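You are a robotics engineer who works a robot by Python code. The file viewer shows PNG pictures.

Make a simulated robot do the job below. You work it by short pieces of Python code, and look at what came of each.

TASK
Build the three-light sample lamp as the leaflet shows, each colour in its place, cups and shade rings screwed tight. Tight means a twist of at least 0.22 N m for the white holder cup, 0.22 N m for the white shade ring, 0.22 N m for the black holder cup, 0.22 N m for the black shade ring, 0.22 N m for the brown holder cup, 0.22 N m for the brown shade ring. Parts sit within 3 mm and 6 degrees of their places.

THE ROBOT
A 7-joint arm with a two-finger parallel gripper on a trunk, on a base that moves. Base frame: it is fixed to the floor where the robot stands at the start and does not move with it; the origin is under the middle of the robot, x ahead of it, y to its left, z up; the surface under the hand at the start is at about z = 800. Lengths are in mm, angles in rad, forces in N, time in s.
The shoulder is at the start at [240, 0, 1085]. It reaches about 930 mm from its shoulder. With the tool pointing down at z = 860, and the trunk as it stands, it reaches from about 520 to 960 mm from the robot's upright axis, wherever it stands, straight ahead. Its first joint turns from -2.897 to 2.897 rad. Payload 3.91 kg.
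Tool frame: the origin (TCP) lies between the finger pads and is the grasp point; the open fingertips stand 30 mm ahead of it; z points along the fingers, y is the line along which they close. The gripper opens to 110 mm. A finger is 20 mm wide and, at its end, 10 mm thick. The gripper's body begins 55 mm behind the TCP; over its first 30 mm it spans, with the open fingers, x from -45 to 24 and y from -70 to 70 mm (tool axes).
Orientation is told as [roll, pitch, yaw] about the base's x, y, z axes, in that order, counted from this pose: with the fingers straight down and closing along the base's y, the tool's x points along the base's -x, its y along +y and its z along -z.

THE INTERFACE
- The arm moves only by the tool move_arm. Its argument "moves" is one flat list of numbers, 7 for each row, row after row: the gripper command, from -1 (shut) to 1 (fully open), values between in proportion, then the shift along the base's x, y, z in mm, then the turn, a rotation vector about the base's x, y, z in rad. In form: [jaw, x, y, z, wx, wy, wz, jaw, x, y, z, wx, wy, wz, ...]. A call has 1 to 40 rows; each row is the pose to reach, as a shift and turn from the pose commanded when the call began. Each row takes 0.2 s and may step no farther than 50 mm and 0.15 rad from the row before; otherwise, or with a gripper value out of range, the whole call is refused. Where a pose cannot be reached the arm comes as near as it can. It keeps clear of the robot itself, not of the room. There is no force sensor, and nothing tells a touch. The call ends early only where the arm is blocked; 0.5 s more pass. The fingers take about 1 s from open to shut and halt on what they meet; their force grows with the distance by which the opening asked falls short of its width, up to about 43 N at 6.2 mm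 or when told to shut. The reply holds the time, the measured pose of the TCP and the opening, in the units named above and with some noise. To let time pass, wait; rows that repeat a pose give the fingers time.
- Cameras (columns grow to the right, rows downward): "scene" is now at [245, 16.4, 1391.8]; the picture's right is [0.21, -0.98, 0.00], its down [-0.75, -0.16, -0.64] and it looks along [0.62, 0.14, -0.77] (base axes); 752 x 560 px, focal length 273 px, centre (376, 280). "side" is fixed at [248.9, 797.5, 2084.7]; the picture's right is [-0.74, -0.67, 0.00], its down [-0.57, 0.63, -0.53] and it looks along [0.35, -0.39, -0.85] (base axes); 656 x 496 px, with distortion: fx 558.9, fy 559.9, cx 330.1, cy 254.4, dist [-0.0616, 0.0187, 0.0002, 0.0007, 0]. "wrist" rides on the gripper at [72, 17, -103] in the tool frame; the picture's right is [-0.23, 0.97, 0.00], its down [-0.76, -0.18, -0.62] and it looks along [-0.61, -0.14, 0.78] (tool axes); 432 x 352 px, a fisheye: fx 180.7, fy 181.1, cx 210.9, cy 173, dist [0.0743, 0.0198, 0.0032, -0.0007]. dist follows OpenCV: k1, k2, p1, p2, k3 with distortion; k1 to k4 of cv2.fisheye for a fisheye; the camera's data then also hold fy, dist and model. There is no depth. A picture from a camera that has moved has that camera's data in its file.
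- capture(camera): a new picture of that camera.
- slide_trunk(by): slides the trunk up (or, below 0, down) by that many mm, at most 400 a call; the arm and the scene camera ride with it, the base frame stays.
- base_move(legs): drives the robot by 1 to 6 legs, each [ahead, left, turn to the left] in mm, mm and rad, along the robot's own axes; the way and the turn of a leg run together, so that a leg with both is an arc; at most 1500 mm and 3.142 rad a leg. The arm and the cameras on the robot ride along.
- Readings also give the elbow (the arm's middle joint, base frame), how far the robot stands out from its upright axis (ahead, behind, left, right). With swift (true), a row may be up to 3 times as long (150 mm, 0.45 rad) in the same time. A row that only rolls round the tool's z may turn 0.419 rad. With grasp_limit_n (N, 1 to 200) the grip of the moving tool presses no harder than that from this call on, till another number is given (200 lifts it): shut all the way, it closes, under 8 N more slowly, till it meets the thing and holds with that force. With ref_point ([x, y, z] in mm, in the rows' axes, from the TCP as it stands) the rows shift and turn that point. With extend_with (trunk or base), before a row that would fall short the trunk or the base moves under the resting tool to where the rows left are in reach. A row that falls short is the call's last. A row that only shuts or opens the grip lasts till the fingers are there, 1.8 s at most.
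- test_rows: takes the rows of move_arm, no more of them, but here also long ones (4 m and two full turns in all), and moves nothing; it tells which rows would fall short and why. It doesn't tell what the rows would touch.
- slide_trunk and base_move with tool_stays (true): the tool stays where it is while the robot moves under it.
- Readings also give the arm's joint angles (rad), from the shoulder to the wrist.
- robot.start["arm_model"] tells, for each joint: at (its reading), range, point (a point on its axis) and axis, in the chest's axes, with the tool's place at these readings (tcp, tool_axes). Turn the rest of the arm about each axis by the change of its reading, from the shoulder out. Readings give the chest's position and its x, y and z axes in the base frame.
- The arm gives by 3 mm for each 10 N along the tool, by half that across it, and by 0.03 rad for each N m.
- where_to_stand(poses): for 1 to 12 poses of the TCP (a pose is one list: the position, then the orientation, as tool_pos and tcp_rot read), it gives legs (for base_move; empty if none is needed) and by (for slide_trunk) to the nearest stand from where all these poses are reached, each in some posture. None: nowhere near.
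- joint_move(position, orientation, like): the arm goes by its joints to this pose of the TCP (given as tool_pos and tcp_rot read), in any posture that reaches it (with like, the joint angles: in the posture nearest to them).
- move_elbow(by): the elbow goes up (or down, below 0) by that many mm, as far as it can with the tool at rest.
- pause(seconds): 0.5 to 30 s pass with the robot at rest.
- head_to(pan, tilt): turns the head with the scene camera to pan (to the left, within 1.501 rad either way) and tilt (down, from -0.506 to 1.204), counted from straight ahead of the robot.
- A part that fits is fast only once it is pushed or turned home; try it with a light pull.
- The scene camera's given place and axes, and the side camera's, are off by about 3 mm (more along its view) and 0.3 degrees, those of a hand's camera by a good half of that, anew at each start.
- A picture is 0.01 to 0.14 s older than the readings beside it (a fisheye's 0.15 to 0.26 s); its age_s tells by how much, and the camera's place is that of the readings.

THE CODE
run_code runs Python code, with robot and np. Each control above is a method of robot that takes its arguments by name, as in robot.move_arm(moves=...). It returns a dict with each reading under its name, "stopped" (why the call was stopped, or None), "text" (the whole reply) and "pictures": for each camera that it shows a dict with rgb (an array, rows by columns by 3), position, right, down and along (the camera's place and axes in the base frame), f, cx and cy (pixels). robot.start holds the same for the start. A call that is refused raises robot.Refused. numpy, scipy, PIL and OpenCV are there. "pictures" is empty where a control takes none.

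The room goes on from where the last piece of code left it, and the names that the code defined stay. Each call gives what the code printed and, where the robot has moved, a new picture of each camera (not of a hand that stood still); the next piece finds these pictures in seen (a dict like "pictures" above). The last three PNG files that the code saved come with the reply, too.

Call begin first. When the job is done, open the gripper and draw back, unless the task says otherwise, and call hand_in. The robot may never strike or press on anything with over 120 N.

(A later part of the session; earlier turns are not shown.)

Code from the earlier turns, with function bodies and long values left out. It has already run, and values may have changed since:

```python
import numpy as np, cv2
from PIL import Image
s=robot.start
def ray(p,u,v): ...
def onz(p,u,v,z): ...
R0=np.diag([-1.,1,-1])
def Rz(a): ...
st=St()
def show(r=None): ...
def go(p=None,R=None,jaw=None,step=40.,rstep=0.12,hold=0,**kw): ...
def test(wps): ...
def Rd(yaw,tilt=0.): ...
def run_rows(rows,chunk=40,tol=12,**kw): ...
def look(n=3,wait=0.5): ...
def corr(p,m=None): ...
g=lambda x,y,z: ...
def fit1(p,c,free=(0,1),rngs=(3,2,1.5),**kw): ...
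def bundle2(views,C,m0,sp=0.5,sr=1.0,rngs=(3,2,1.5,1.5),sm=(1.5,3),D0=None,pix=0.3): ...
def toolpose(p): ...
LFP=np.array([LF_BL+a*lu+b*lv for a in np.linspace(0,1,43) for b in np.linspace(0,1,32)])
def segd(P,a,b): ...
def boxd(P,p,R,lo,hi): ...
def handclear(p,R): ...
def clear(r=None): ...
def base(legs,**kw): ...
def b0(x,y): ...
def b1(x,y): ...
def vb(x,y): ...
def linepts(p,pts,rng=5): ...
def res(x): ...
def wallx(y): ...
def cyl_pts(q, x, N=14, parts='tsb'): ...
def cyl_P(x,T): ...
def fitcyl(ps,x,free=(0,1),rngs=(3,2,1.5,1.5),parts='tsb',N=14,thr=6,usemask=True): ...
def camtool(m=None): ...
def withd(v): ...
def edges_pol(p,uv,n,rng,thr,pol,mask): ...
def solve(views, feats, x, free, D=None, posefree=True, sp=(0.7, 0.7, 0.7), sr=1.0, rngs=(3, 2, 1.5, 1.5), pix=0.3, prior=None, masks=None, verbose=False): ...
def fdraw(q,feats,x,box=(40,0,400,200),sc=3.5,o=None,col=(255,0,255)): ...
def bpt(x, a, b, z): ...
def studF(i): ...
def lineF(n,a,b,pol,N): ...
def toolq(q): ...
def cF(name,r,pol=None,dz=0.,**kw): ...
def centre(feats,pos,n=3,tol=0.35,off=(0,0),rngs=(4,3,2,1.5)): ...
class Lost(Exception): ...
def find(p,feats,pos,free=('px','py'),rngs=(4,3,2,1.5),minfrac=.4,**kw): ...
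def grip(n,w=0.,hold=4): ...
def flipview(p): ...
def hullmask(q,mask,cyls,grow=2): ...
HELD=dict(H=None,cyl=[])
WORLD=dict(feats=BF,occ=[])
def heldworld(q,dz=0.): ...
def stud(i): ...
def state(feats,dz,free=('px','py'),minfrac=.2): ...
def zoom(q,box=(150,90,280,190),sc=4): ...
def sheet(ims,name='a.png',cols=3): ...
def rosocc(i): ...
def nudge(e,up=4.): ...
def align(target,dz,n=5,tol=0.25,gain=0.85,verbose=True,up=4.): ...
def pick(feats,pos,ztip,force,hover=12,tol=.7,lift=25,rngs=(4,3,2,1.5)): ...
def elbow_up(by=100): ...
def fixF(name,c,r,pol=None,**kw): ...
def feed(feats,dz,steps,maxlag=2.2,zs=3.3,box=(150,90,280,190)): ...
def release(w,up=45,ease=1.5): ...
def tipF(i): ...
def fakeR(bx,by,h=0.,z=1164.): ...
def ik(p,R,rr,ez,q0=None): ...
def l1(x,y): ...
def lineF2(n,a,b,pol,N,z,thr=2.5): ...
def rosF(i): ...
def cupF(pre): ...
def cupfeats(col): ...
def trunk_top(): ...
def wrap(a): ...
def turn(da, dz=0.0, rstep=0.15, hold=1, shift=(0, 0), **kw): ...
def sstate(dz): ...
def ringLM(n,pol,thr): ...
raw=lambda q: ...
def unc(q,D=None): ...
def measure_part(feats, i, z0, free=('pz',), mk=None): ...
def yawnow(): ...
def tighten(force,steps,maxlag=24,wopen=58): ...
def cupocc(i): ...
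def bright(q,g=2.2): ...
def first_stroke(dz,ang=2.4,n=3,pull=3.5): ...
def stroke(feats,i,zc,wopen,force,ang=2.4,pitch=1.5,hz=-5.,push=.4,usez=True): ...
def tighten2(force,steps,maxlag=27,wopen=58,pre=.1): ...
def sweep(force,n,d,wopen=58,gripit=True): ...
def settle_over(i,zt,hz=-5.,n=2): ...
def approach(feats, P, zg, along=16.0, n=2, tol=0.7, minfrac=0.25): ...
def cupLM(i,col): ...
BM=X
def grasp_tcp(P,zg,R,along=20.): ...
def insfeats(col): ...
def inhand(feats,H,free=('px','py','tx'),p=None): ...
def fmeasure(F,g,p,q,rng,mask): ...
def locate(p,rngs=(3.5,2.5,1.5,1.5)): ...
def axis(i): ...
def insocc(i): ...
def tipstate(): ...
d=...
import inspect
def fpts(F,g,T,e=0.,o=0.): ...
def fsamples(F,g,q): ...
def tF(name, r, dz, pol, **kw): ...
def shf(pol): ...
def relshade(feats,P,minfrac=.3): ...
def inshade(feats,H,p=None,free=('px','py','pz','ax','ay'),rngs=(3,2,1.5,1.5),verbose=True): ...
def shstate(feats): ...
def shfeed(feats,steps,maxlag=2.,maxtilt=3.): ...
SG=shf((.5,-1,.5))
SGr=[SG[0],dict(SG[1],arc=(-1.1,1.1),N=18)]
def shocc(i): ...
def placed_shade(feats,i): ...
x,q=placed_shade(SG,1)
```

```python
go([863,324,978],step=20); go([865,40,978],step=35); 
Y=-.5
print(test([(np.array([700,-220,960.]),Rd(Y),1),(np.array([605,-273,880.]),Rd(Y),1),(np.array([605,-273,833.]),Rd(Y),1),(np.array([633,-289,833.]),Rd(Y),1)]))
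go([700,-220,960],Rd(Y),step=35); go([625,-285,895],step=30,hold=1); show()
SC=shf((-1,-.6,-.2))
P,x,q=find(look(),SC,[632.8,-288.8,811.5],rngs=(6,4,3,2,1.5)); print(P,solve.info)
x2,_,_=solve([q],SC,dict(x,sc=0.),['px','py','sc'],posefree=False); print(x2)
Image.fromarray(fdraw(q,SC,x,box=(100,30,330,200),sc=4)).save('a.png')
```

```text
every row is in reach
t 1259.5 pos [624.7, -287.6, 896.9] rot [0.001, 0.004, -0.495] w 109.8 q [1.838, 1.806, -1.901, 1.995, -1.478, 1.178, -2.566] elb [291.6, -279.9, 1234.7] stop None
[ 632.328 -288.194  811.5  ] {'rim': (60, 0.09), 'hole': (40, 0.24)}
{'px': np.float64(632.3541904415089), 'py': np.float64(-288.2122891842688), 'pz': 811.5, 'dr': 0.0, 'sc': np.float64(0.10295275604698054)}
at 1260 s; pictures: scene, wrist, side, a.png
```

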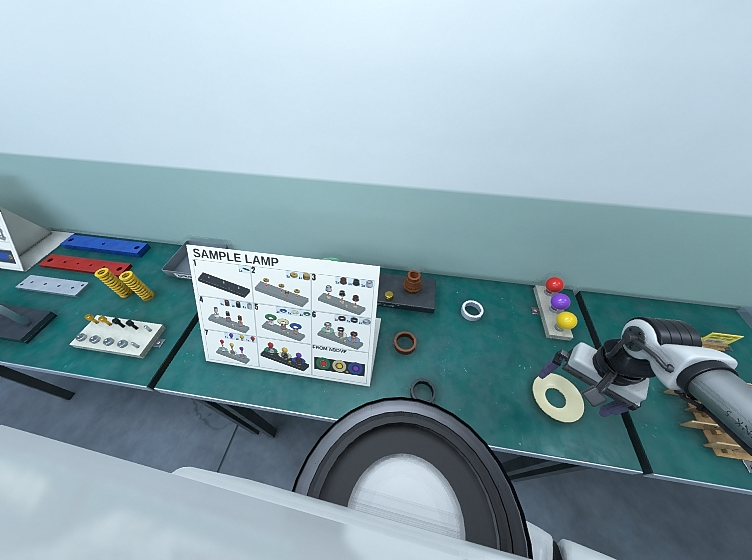

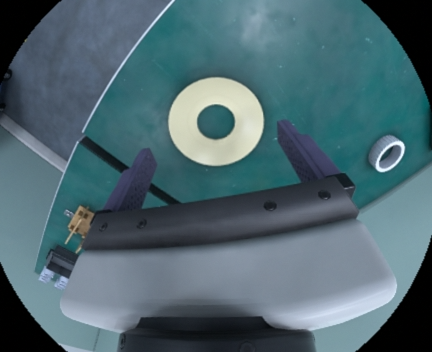

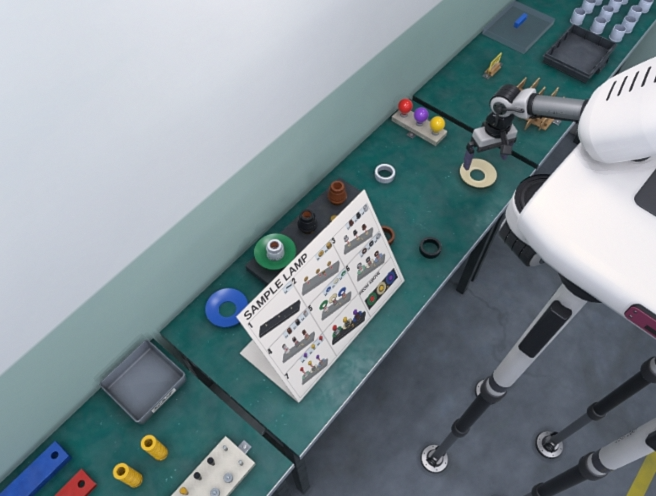

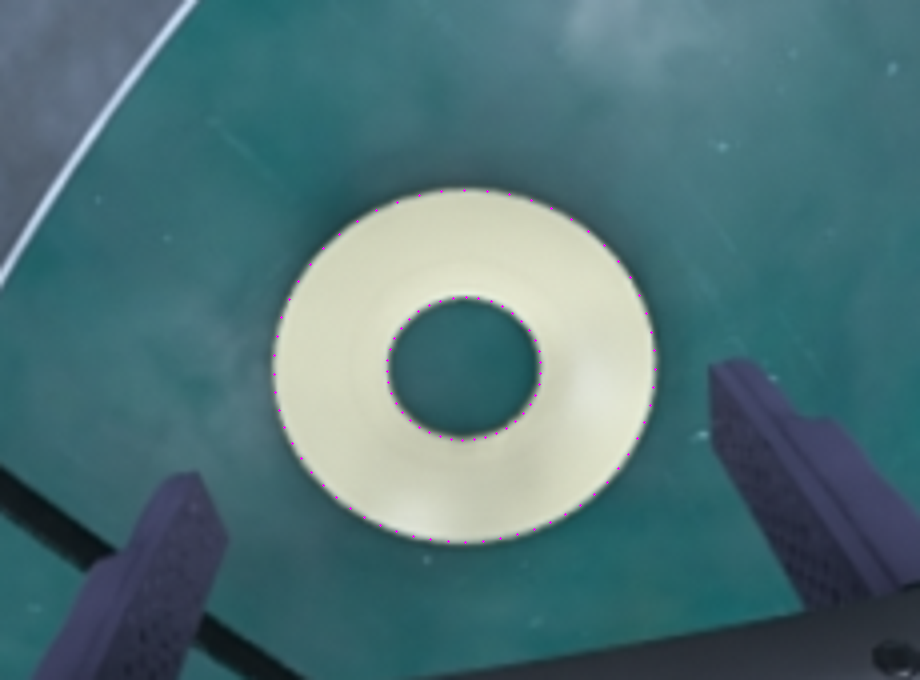

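```python
def flipR(): return st.R@R0
def slide_on(feats,P,off=32.):
    F=flipR(); s=np.r_[(P-F@np.array([off,.3,0]))[:2],0]
    go(s+[0,0,852],step=18,hold=1)
    P,h,x,q=relshade(feats,P)
    if abs(h[1])>4 or h[0]<off-5: raise Lost('off')
    tz=(toolq(q)[0][2]+st.last['tool_pos'][2])/2
    go(st.p+F@np.array([0,h[1]-.25,0])+[0,0,833.2-tz],step=8,hold=1)
    for fr,stp in((.5,8),(.6,6),(1,4)):
        P,h,x,q=relshade(feats,P)
        if abs(h[1])>2.5: raise Lost('off2')
        tz=(toolq(q)[0][2]+st.last['tool_pos'][2])/2
        go(st.p+F@np.array([h[0]*fr,(h[1]-.25)*.8,0])+[0,0,np.clip(832.8-tz,-1,1)*.6],step=stp,hold=1)
    P,h,x,q=relshade(feats,P)
    if abs(h[0])>1.5: go(st.p+F@np.array([h[0]*.8,0,0]),step=4,hold=1); P,h,x,q=relshade(feats,P)
    return P,h,x,q
P,h,x,q=slide_on(SC,P)
grip(12,hold=4); show()
go(st.p+[0,0,25],step=8,hold=1)
x,qq=inshade(SC,[0,.2,-21.5])
Image.fromarray(fdraw(qq,SC,x,box=(100,50,330,220),sc=4)).save('a.png')
```

```text
P [ 632.575 -288.606  811.5  ] h [ 32.834   0.282 -41.519] tip z 823.0 read 825.0 rpy [   1.9    0.5 -498.4] {'rim': (43, 0.18), 'hole': (40, 0.25)}
P [ 632.803 -288.949  811.5  ] h [ 34.699  -0.659 -21.816] tip z 803.4 read 803.7 rpy [   1.1    3.4 -498. ] {'rim': (34, 0.32), 'hole': (38, 0.33)}
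P [ 631.928 -288.29   811.5  ] h [ 16.396   0.866 -19.762] tip z 801.3 read 801.3 rpy [   0.7    3.7 -499.4] {'rim': (31, 0.13), 'hole': (40, 0.32)}
P [ 631.918 -289.442  811.5  ] h [  6.708  -0.275 -20.673] tip z 802.2 read 803.0 rpy [   0.9    4.  -498.1] {'rim': (35, 0.14), 'hole': (40, 0.29)}
P [ 633.648 -289.354  811.5  ] h [  0.654  -0.167 -21.236] tip z 802.7 read 801.4 rpy [   0.4    3.6 -498.6] {'rim': (40, 0.22), 'hole': (40, 0.2)}
t 1268.3 pos [633.6, -289.8, 831.6] rot [-0.002, -0.002, -0.498] w 106.5 q [1.772, 1.712, -2.014, 1.929, -1.592, 1.108, -2.534] elb [308.2, -288.3, 1201.2] stop None
{'px': -0.02, 'py': 0.27, 'pz': -20.99, 'ax': -0.27, 'ay': -0.37, 'sc': 0.0} {'rim': (39, 0.11), 'hole': (40, 0.52)} [0.07  0.083 0.229 0.212 0.339]
at 1270 s; pictures: scene, wrist, side, a.png
```

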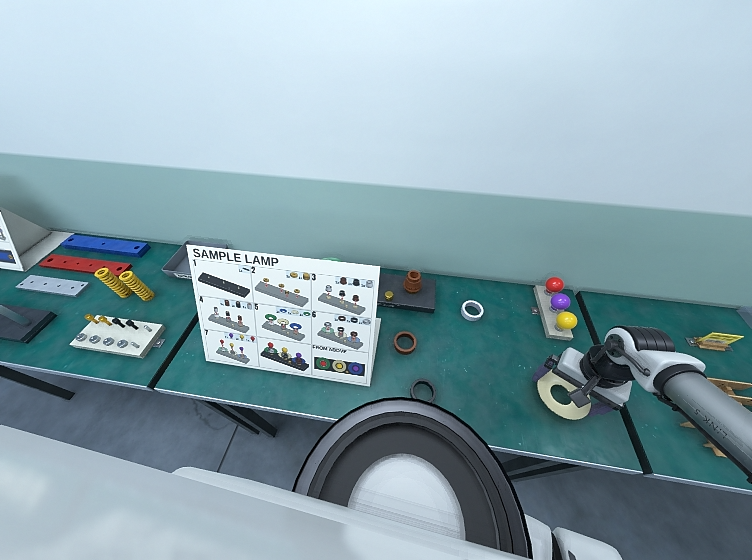

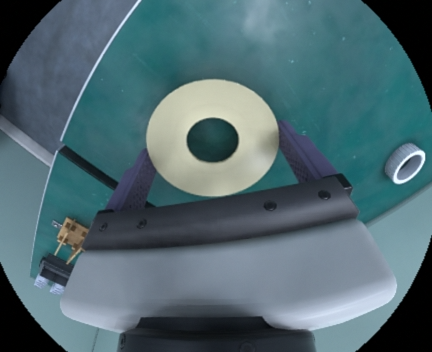

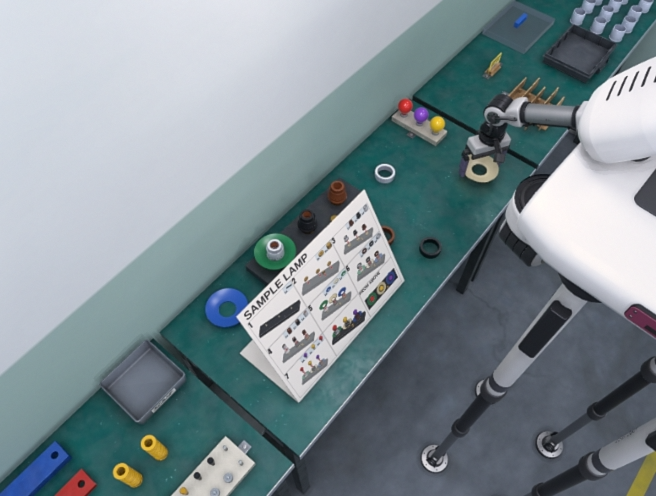

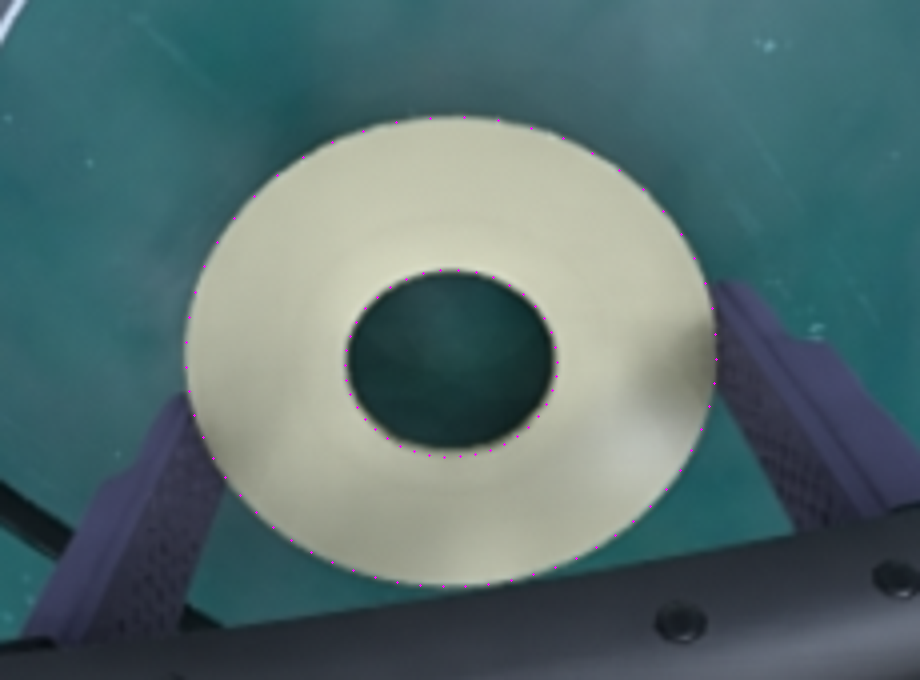

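```python
H=np.array([x['px'],x['py'],-21.2]); HELD.update(H=H,cyl=[(0,-11.5,54.5,24)],ax=0.,ay=0.)
WORLD['feats']=WORLD['feats']+[fixF('green',[862.96,325.2,861.5],53.75,(.5,-1,.5),N=40,thr=6)][:0]
go([650,-270,965],step=25); go([780,-80,975],Rd(0),step=28); go([865,40,975],step=25); trunk_top(); elbow_up(120); print(clear())
a=axis(2)
go([a[0]+1,a[1],975],step=25,hold=1); print(clear())
go([a[0]+1,a[1],891+33+7],step=15,hold=1); print(clear())
q,W,e=align(axis(2),-11,n=3,tol=.6)
x,qq=inshade(SC,H)
o=fdraw(q,WORLD['feats'],BM,box=(0,0,432,220),sc=3); Image.fromarray(o).save('a.png')
```

```text
elbow [594.3, -132.2, 1349.9] None
{'upper': 294, 'fore': 150, 'hand': (78, 38), 'elbwall': 308}
{'upper': 233, 'fore': 107, 'hand': (42, 29), 'elbwall': 236}
{'upper': 220, 'fore': 77, 'hand': (41, 30), 'elbwall': 227}
 held [867.737 199.528 899.601] err [-1.254  0.153] rpy [-0.1 -0.9 -3.1] sd [0.199 0.172 0.109] {'foot': (19, 0.43), 'footR': (8, 0.18), 'knob': (24, 0.31), 'front': (60, 0.13), 'right': (8, 0.2), 'blue': (17, 0.07), 'bluei': (10, 0.08), 'whr': (30, 0.18), 'whri': (30, 0.19)}
 held [866.489 200.336 899.525] err [-0.006 -0.656] rpy [ 0.2 -0.3 -3.4] sd [0.201 0.181 0.114] 
 held [866.409 200.331 900.046] err [ 0.074 -0.651] rpy [ 0.2 -0.3 -3.3] sd [0.2   0.187 0.112] 
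 held [866.491 199.388 899.892] err [-0.008  0.292] rpy [-0.2 -1.5 -3. ] sd [0.2   0.178 0.113] 
{'px': -0.06, 'py': 0.31, 'pz': -21.12, 'ax': -0.39, 'ay': -0.13, 'sc': 0.0} {'rim': (39, 0.1), 'hole': (40, 0.39)} [0.07  0.083 0.233 0.218 0.345]
at 1285 s; pictures: scene, wrist, side, a.png
```

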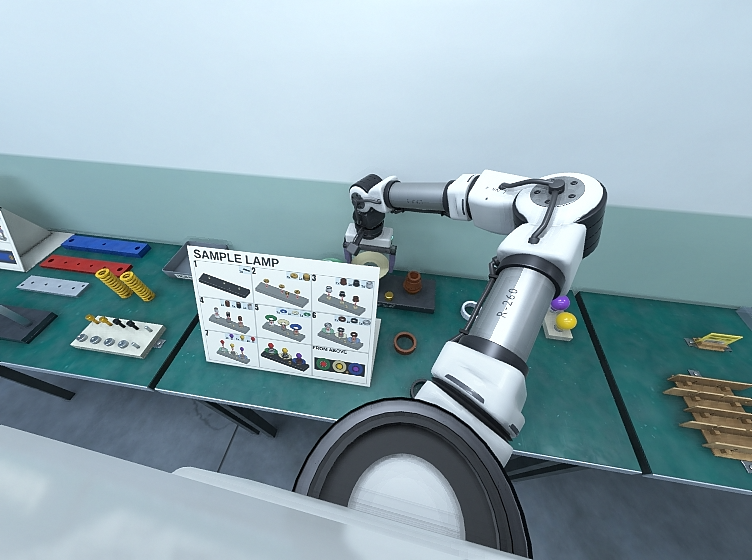

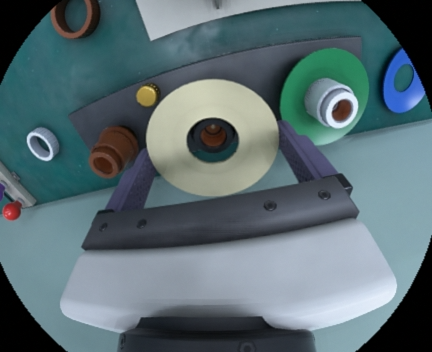

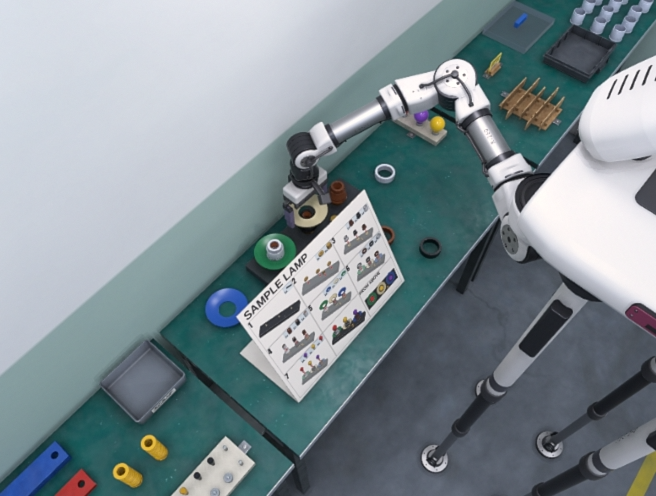

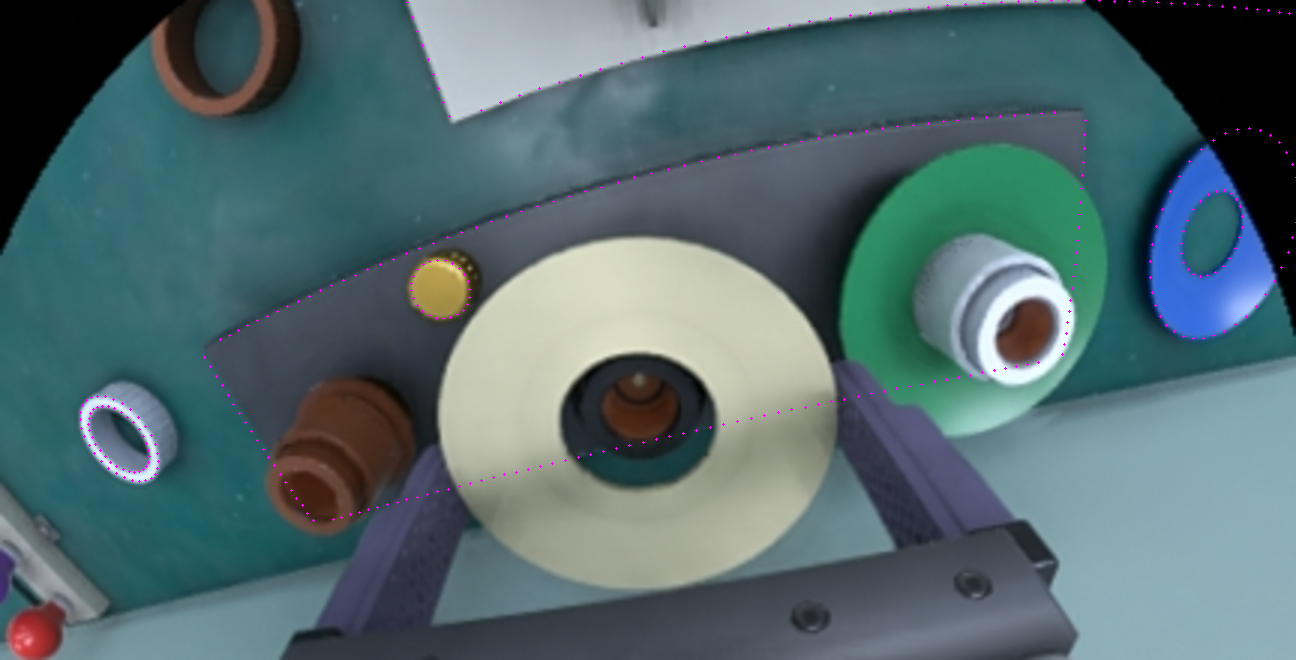

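```python
go(st.p+[0,0,883-W[2]],step=6,hold=1)
q,W,e=align(axis(2),-11,n=4,tol=.35,up=3)
SCr=[SC[0],dict(SC[1],arc=(-1.1,1.1),N=18)]
q,W,x=shfeed(SCr,[3,2,2,3,4])
```

```text
held [866.749 198.581 883.305] err [-0.266  1.099] rpy [ 0.2  0.3 -3.3] sd [0.183 0.16  0.116] {'foot': (17, 0.4), 'footR': (8, 0.15), 'knob': (23, 0.28), 'front': (60, 0.13), 'right': (9, 0.16), 'blue': (14, 0.11), 'bluei': (6, 0.15), 'whr': (30, 0.22), 'whri': (30, 0.25)}
 held [866.523 199.714 883.46 ] err [-0.04  -0.034] rpy [-0.1 -0.2 -3.3] sd [0.184 0.168 0.115] 
hole [866.51 199.74 883.  ] lag [ 0.3 -0.2  1.6] dH [-0.   0.   0.5] tilt -0.3 0.1 w 106.5 {'rim': 39, 'hole': 18}
hole [866.51 199.61 879.89] lag [ 0.3 -0.3  1.5] dH [-0.1  0.   0.4] tilt -0.3 -0.0 w 106.5 {'rim': 39, 'hole': 18}
hole [866.58 199.83 877.58] lag [ 0.3 -0.   1.2] dH [-0.   0.   0.4] tilt -0.3 0.0 w 106.5 {'rim': 39, 'hole': 18}
hole [865.98 199.6  875.91] lag [-0.3 -0.3  1.5] dH [-0.1  0.   0.4] tilt -0.3 -0.0 w 106.5 {'rim': 39, 'hole': 18}
hole [865.88 200.5  872.63] lag [-0.4  0.6  1.2] dH [-0.1  0.   0.4] tilt -0.3 0.0 w 106.5 {'rim': 39, 'hole': 18}
hole [865.46 199.34 868.78] lag [-0.8 -0.6  1.4] dH [-0.1  0.   0.5] tilt -0.3 0.0 w 106.5 {'rim': 39, 'hole': 18}
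at 1294 s; pictures: scene, wrist, side, a.png
```

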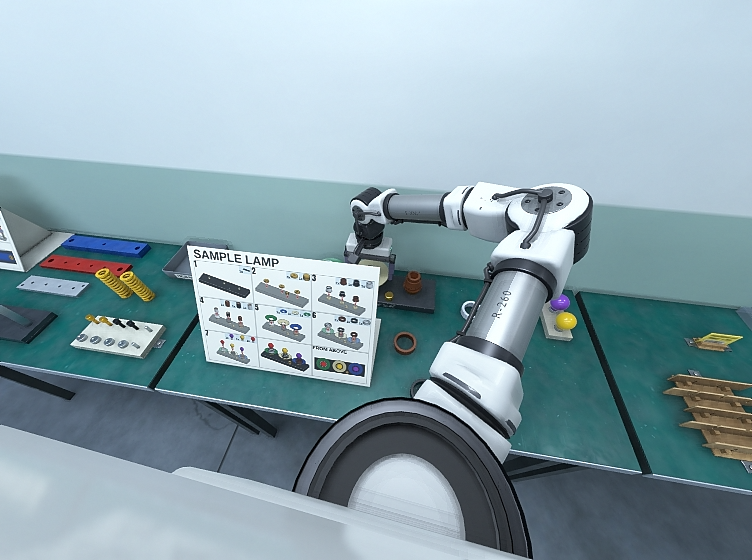

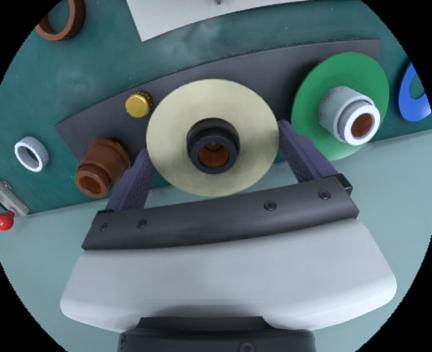

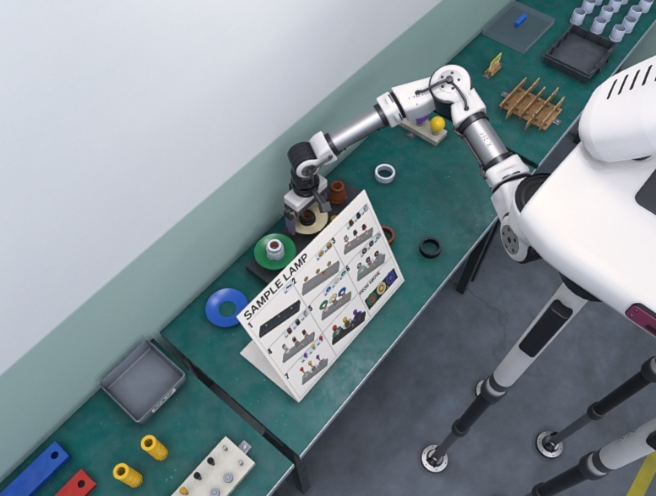

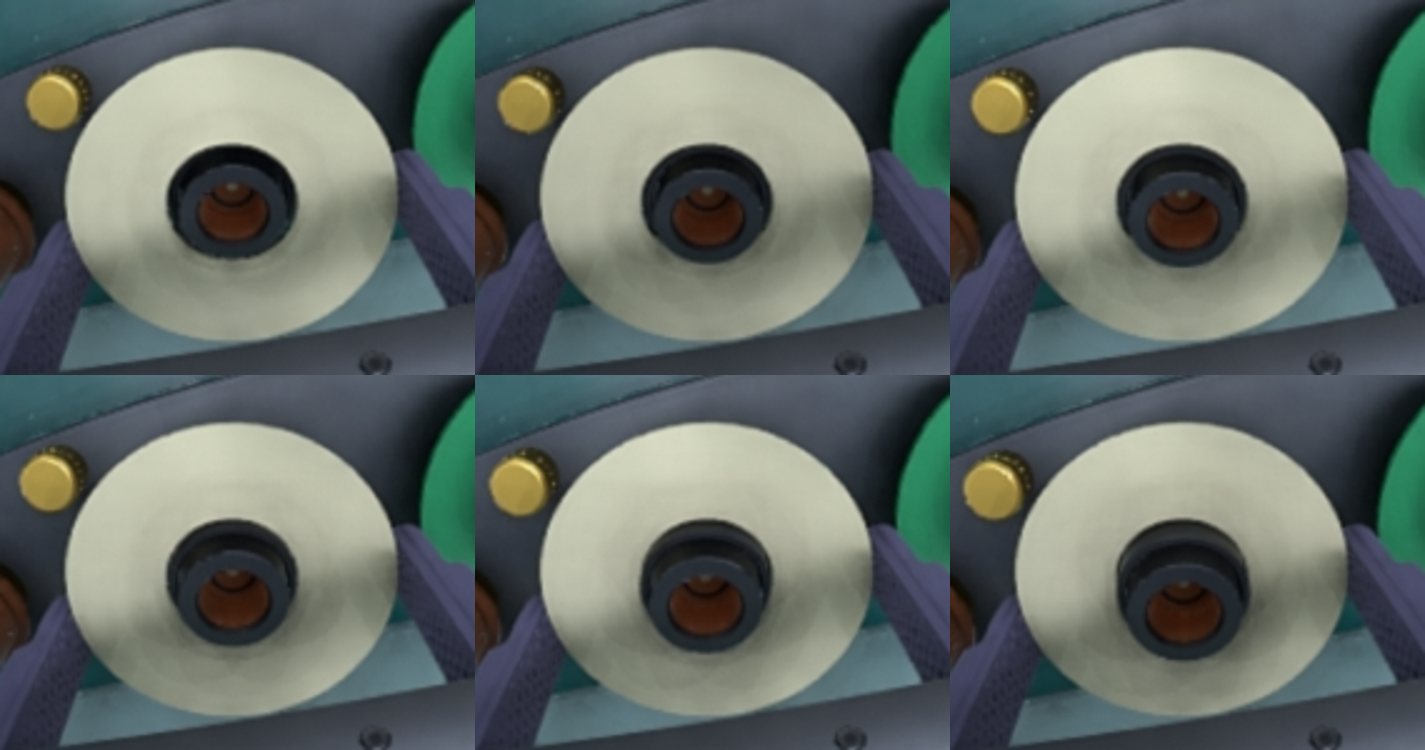

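```python
go(st.p+[.6,0,0],hold=0)
q,W,x=shfeed(SCr,[6,5,4,2.5,1.5,1.5,1.5,1.5],maxlag=1.3); print(clear())
if abs(W[2]-849.2)<1.2:
    go(st.p+[0,0,1.8],step=3,hold=1)
    run_rows([(st.p,st.R,1.)]*4); HELD['H']=None; print(st.last['width'])
    go(st.p+[0,0,12],step=3,hold=1); go(st.p+[0,0,50],step=12,hold=1)
    WORLD['occ'].append(shocc(2))
    x,q=placed_shade(SC,2)
    Image.fromarray(fdraw(q,SC[:1],x,box=(60,20,400,200),sc=3.5)).save('b.png')
```

```text
hole [865.5  199.45 868.83] lag [-1.4 -0.5  1.4] dH [-0.1  0.   0.4] tilt -0.3 0.0 w 106.5 {'rim': 39, 'hole': 18}
hole [866.33 200.   862.93] lag [-0.6  0.1  1.5] dH [-0.1  0.   0.4] tilt -0.3 -0.0 w 106.5 {'rim': 39, 'hole': 18}
hole [866.49 199.67 857.99] lag [-0.3 -0.2  1.6] dH [-0.1  0.   0.4] tilt -0.2 0.1 w 106.5 {'rim': 39, 'hole': 18}
hole [866.42 199.57 854.07] lag [-0.4 -0.4  1.7] dH [-0.1  0.   0.4] tilt -0.3 -0.0 w 106.5 {'rim': 39, 'hole': 18}
hole [866.47 199.68 851.5 ] lag [-0.4 -0.2  1.6] dH [-0.1 -0.   0.4] tilt -0.3 -0.0 w 106.5 {'rim': 39, 'hole': 18}
hole [866.43 199.57 849.83] lag [-0.4 -0.4  1.4] dH [-0.  -0.   0.4] tilt -0.2 -0.0 w 106.5 {'rim': 39, 'hole': 18}
hole [866.48 199.6  849.59] lag [-0.4 -0.4  2.7] dH [-0.  -0.   0.4] tilt -0.2 0.0 w 106.5 {'rim': 39, 'hole': 18}
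hole [866.48 199.63 849.58] lag [-0.4 -0.3  4.2] dH [-0.  -0.   0.4] tilt -0.2 0.1 w 106.5 {'rim': 39, 'hole': 18}
  resistance
{'upper': 204, 'fore': 50, 'hand': (54, 31), 'elbwall': 219}
109.5
{'px': 866.19, 'py': 199.85, 'pz': 861.93, 'ax': -0.38, 'ay': 0.33} {'rim': (60, 0.09)} [0.087 0.109 0.288 0.367 0.372]
at 1307 s; pictures: scene, wrist, side, a.png, b.png
```

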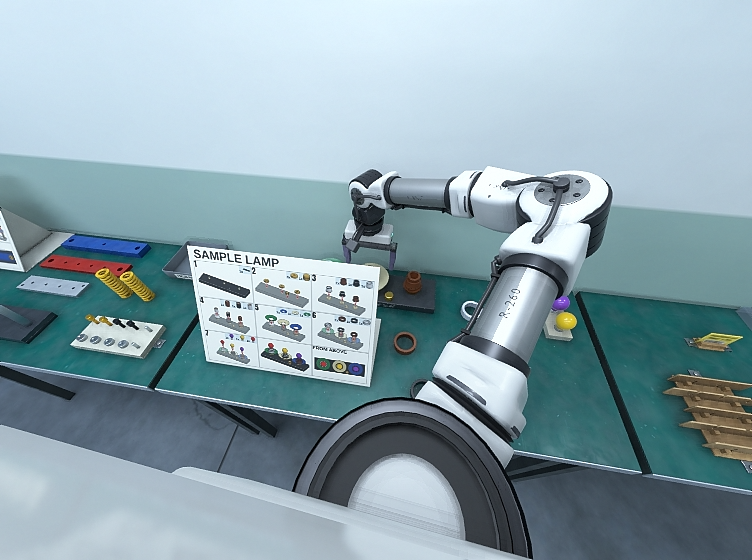

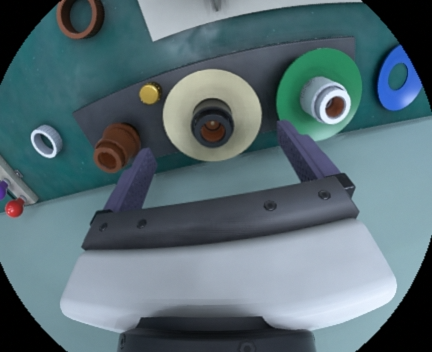

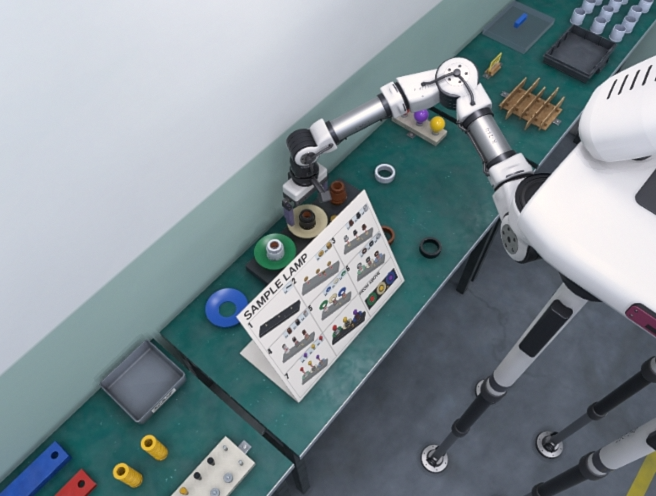

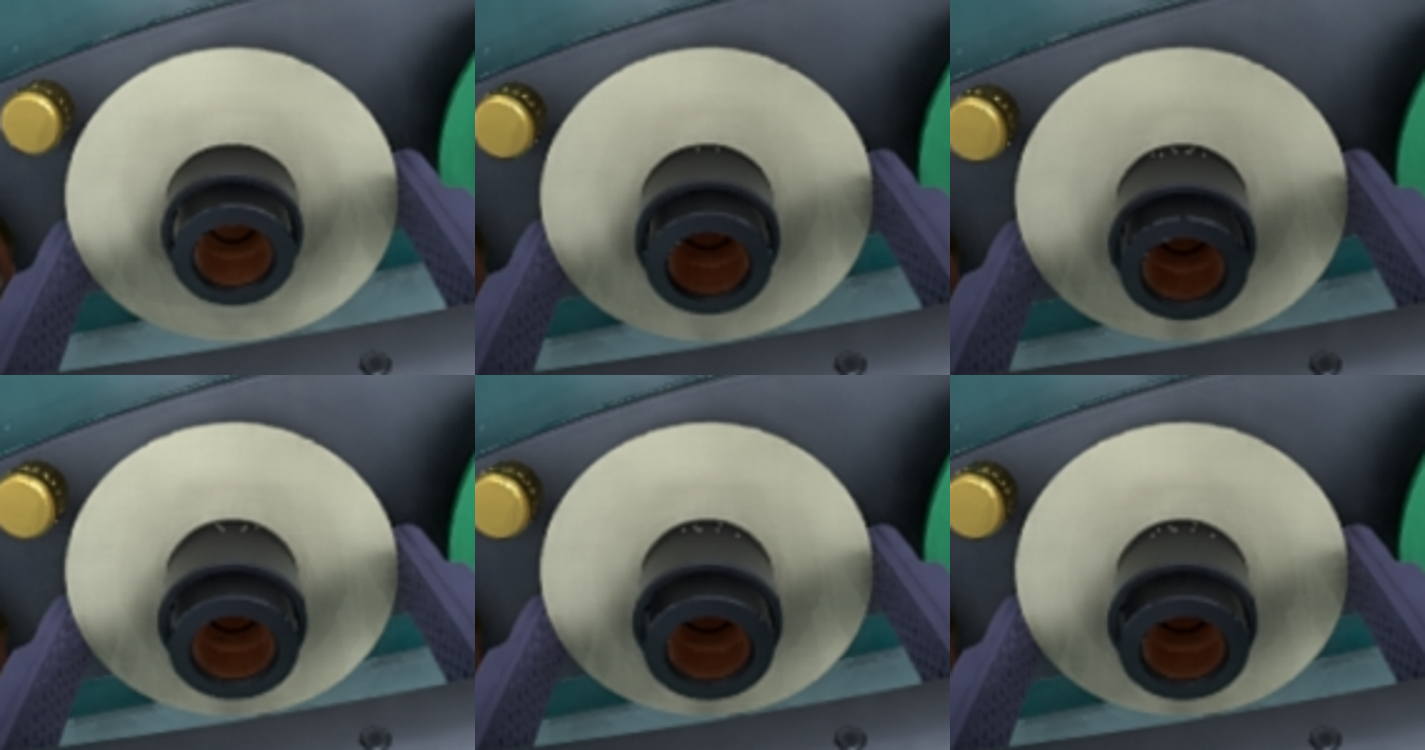

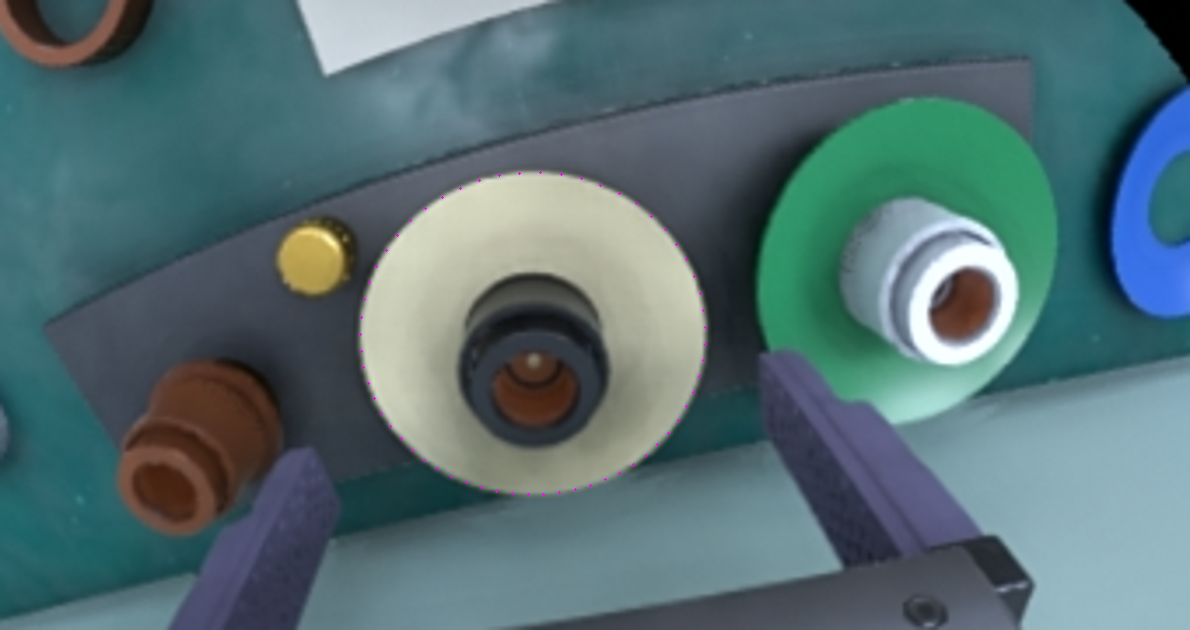

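```python
for Y in (0.,-.3,.3):
    print('yaw',Y,[handclear(np.array([861.5,506.7,z])-Rz(Y)@np.array([o,0,0]),Rd(Y)) for o,z in((32,980),(32,900),(32,852),(32,833),(0,833),(0,900),(0,980))])
for bx,by in [(125,69),(125,250),(125,400),(125,500),(125,600),(125,700),(125,800),(125,900),(60,700),(60,800),(60,900)]:
    o=[]
    for ez in(1220,1260,1320):
        q_,P_,er=ik(np.array([840,506.7,833]),Rd(0),fakeR(bx,by),ez)
        o.append((round(er),round(P_[3][2]),round(segd(LFP,P_[1],P_[3])-65),round(segd(LFP,P_[3],P_[5])-58),round(q_[6],1)))
    print(bx,by,o)
```

```text
yaw 0.0 [(17, 55), (25, 55), (49, 55), (59, 55), (86, 23), (53, 23), (48, 23)]
yaw -0.3 [(22, 52), (30, 52), (54, 52), (61, 52), (89, 22), (56, 22), (52, 22)]
yaw 0.3 [(10, 54), (20, 54), (44, 54), (53, 54), (80, 23), (47, 23), (41, 23)]
125 69 [(0, 1220, 89, 13, np.float64(-2.0)), (0, 1226, 96, 13, np.float64(-2.1)), (0, 1227, 96, 13, np.float64(-2.1))]
125 250 [(0, 1220, 81, 27, np.float64(-1.8)), (0, 1260, 118, 34, np.float64(-1.9)), (0, 1297, 152, 37, np.float64(-2.1))]
125 400 [(0, 1220, 88, 14, np.float64(-2.0)), (0, 1260, 125, 26, np.float64(-2.0)), (0, 1320, 171, 38, np.float64(-2.2))]
125 500 [(0, 1220, 105, 0, np.float64(-2.2)), (0, 1260, 136, 15, np.float64(-2.2)), (0, 1320, 179, 32, np.float64(-2.3))]
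125 600 [(0, 1220, 132, -11, np.float64(-2.4)), (0, 1260, 155, 4, np.float64(-2.4)), (0, 1320, 189, 25, np.float64(-2.6))]
125 700 [(0, 1220, 158, -19, np.float64(-2.7)), (0, 1260, 173, -3, np.float64(-2.7)), (0, 1310, 194, 17, np.float64(-2.9))]
125 800 [(0, 1220, 171, -22, np.float64(-3.0)), (0, 1249, 177, -10, np.float64(-3.0)), (1, 1252, 178, -9, np.float64(-3.0))]
125 900 [(26, 1158, 166, -49, np.float64(-3.0)), (26, 1160, 166, -48, np.float64(-3.0)), (26, 1163, 167, -47, np.float64(-3.0))]
60 700 [(0, 1220, 166, -21, np.float64(-2.8)), (0, 1260, 179, -5, np.float64(-2.9)), (0, 1279, 185, 3, np.float64(-3.0))]
60 800 [(2, 1165, 164, -44, np.float64(-3.0)), (2, 1172, 165, -42, np.float64(-3.0)), (3, 1180, 167, -39, np.float64(-3.0))]
60 900 [(38, 1147, 172, -55, np.float64(-3.0)), (38, 1148, 172, -55, np.float64(-3.0)), (38, 1150, 172, -55, np.float64(-3.0))]
at 1307 s; pictures: none, as the robot has not moved
```

```python
go([866,199,1000],step=20); go([862,300,1000],step=30,hold=1); print(clear())
base([[6,235,0]],tool_stays=True); show(); print(clear())
trunk_top(); elbow_up(100); print(clear())
go([858,420,1000],Rd(0),step=30,hold=1); print(clear())
go([855,506,990],Rd(0),step=30,hold=1); elbow_up(100); show(); print(clear())
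```

```text
{'upper': 185, 'fore': 115, 'hand': (43, 30), 'elbwall': 205}
base [127.1, 307.2, -0.024] None
t 1314.9 pos [861.9, 299.4, 1000.9] rot [0.002, -0.001, -0.005] w 109.5 q [0.888, 1.916, -1.735, 1.827, -1.271, 1.33, -2.286] elb [603.4, 57.5, 1282.1] stop None
{'upper': 190, 'fore': 109, 'hand': (42, 31), 'elbwall': 292}
elbow [597.4, 93.4, 1342.2] None
{'upper': 230, 'fore': 126, 'hand': (42, 31), 'elbwall': 297}
{'upper': 147, 'fore': 113, 'hand': (43, 30), 'elbwall': 232}
elbow [669.1, 231.0, 1344.1] None
t 1320.0 pos [855.2, 503.8, 990.1] rot [0.001, -0.001, 0.002] w 109.5 q [0.305, 2.152, -2.077, 1.703, -0.981, 1.075, -2.073] elb [669.1, 231.0, 1344.1] stop None
{'upper': 198, 'fore': 127, 'hand': (42, 29), 'elbwall': 217}
at 1320 s; pictures: scene, wrist, side
```

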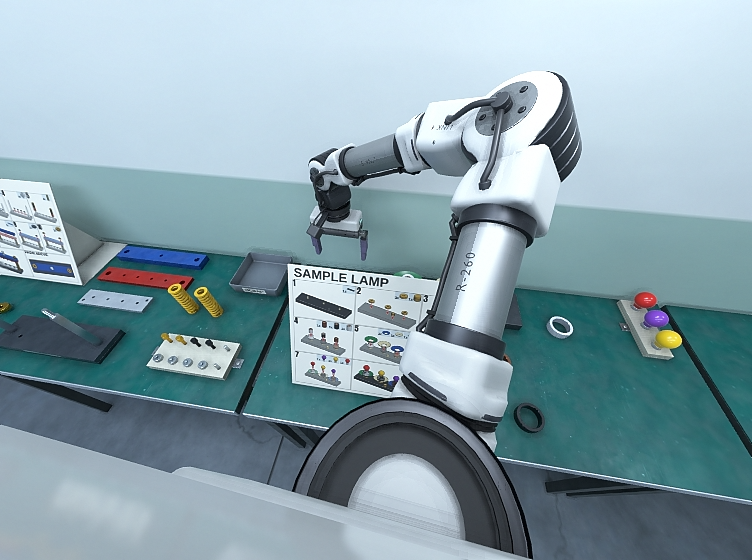

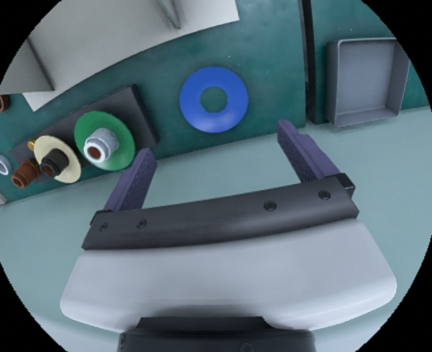

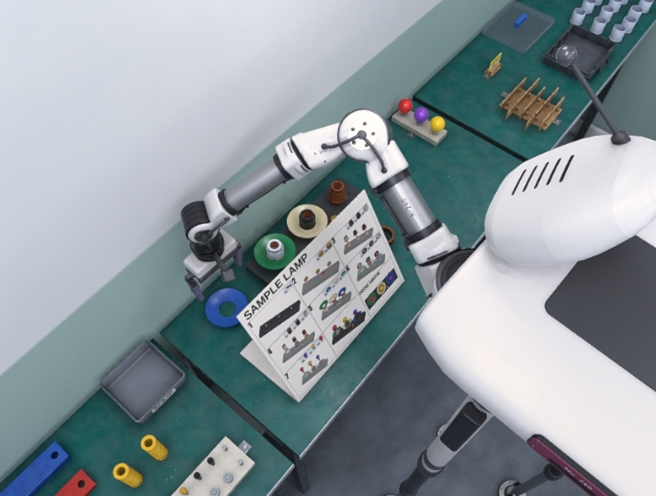

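```python
print(LFP.shape,LFP.min(0),LFP.max(0)); m=(LFP[:,2]>830)&(LFP[:,2]<1000)&(LFP[:,1]>440); print(np.unique(np.round(LFP[m][:,[2]]/20)*20)); print([(z_,LFP[m&(abs(LFP[:,2]-z_)<10)][:,0].max().round()) for z_ in(850,900,950,990)])
pa=look(3)
go([858,580,990],step=25,hold=1); print(clear()); pb=look(3)
go([858,640,1000],Rd(.25),step=25,hold=1); print(clear()); pc=look(3)
sheet([zoom(p_,(0,0,300,160),3) for p_ in(pa,pb,pc)],cols=2)
```

```text
(1376, 3) [553. 142. 802.] [ 726.5  566.  1072. ]
[ 840.  860.  880.  900.  920.  940.  960.  980. 1000.]
[(850, np.float64(588.0)), (900, np.float64(618.0)), (950, np.float64(648.0)), (990, np.float64(668.0))]
{'upper': 151, 'fore': 124, 'hand': (49, 22), 'elbwall': 184}
{'upper': 125, 'fore': 122, 'hand': (67, 21), 'elbwall': 173}
at 1324 s; pictures: scene, wrist, side, a.png
```

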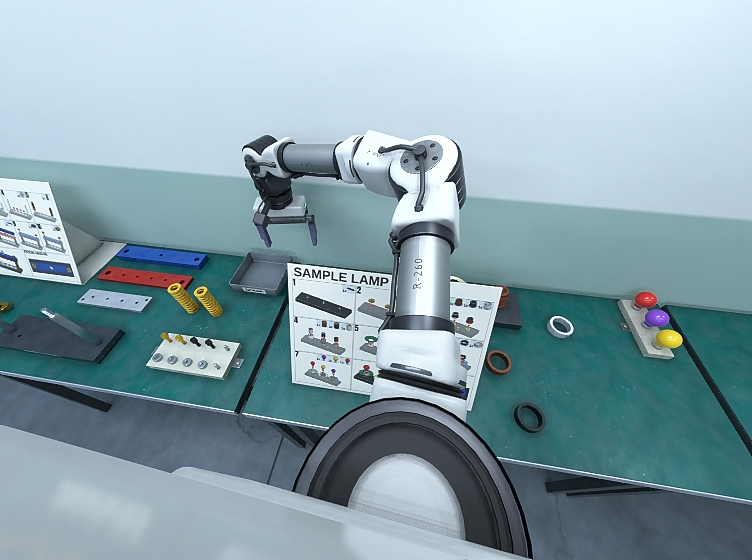

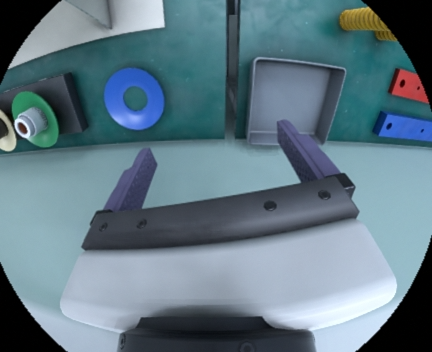

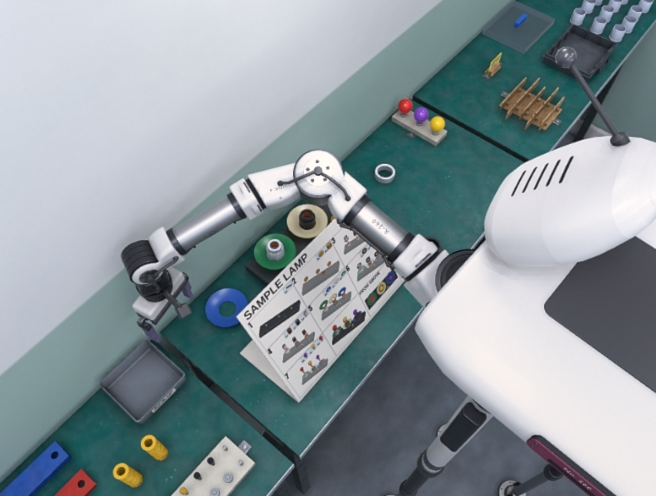

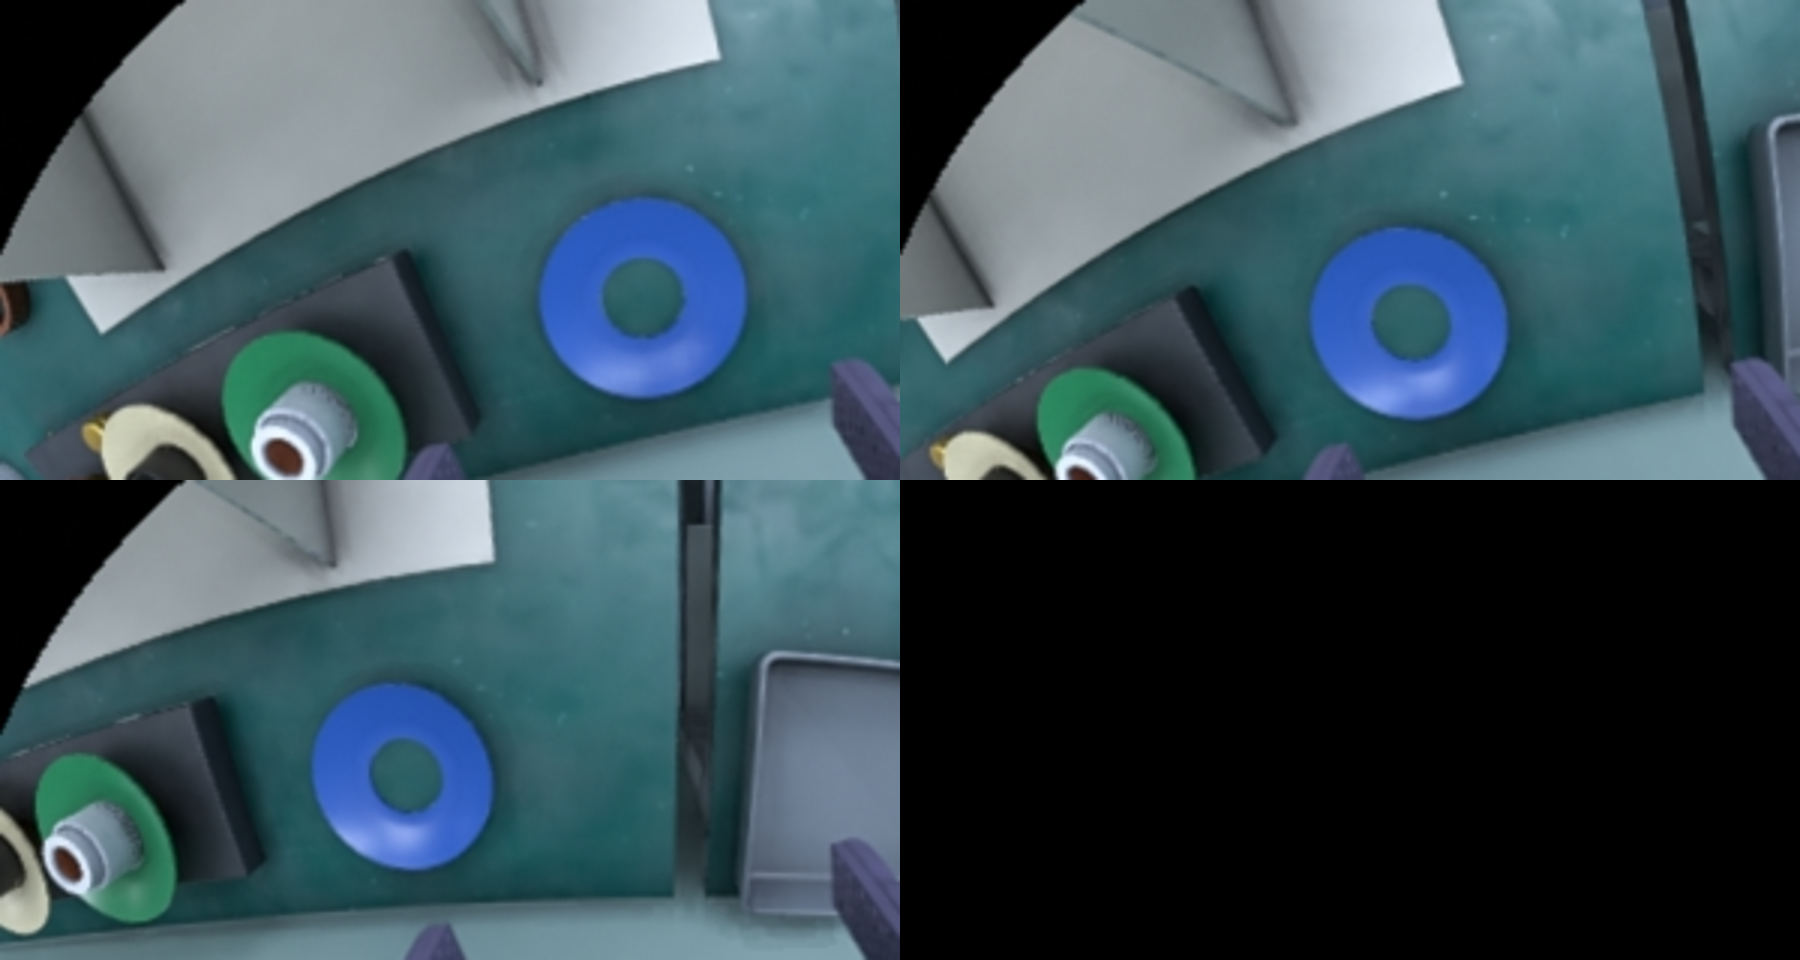

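```python
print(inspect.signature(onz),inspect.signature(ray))
qa,qb,qc=corr(pa),corr(pb),corr(pc)
t=[onz(qa,(535/3,84/3),802),onz(qb,((1288-900)/3,124/3),802),onz(qc,(330/3,(566-480)/3),802)]; print(t)
print('other rib',onz(qa,(160/3,269/3),802))
T0=np.mean([np.ravel(t_) for t_ in t],0); nrm=np.array([-.043,1,0]); nrm/=np.linalg.norm(nrm)
for q_,uv in((qb,((1075-900)/3,18/3)),(qc,(207/3,2/3))):
    d=np.ravel(ray(q_,uv)); s=(T0-q_['position'])@nrm/(d@nrm); print(q_['position']+s*d)
```

```text
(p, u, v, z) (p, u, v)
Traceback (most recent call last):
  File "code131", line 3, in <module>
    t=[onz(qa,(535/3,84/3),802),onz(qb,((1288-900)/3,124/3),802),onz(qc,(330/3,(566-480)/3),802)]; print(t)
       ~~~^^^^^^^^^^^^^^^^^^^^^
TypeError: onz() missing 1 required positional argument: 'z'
at 1324 s; pictures: none, as the robot has not moved
```

```python
t=[onz(qa,535/3,84/3,802),onz(qb,(1288-900)/3,124/3,802),onz(qc,330/3,(566-480)/3,802)]; print(t)
T1=onz(qa,160/3,269/3,802); print('other rib',T1)
T0=np.mean([np.ravel(t_) for t_ in t],0); nrm=np.array([-.043,1,0]); nrm/=np.linalg.norm(nrm)
for q_,uv in((qb,((1075-900)/3,18/3)),(qc,(207/3,2/3))):
    d=np.ravel(ray(q_,*uv)); s=(T0-q_['position'])@nrm/(d@nrm); print(q_['position']+s*d)
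d=np.ravel(ray(qa,2/3,277/3)); s=(T1-qa['position'])@nrm/(d@nrm); print(qa['position']+s*d)
```

```text
[array([744.785, 482.375, 802.   ]), array([743.7  , 481.408, 802.   ]), array([744.508, 482.497, 802.   ])]
other rib [753.258 232.619 802.   ]
Traceback (most recent call last):
  File "code132", line 5, in <module>
    d=np.ravel(ray(q_,*uv)); s=(T0-q_['position'])@nrm/(d@nrm); print(q_['position']+s*d)
                                                        ~^~~~
ValueError: matmul: Input operand 1 has a mismatch in its core dimension 0, with gufunc signature (n?,k),(k,m?)->(n?,m?) (size 3 is different from 6)
at 1324 s; pictures: none, as the robot has not moved
```

```python
def onplane(q_,u,v,T0,nrm):
    o,d=ray(q_,u,v); return o+((T0-o)@nrm/(d@nrm))*d
nrm=np.array([-.036,1,0])
print(onplane(qb,(1075-900)/3,18/3,T0,nrm),onplane(qc,207/3,2/3,T0,nrm),onplane(qa,2/3,277/3,T1,nrm))
```

```text
[707.027 480.75  929.929] [715.808 481.066 889.522] [724.775 231.594 898.033]
at 1324 s; pictures: none, as the robot has not moved
```

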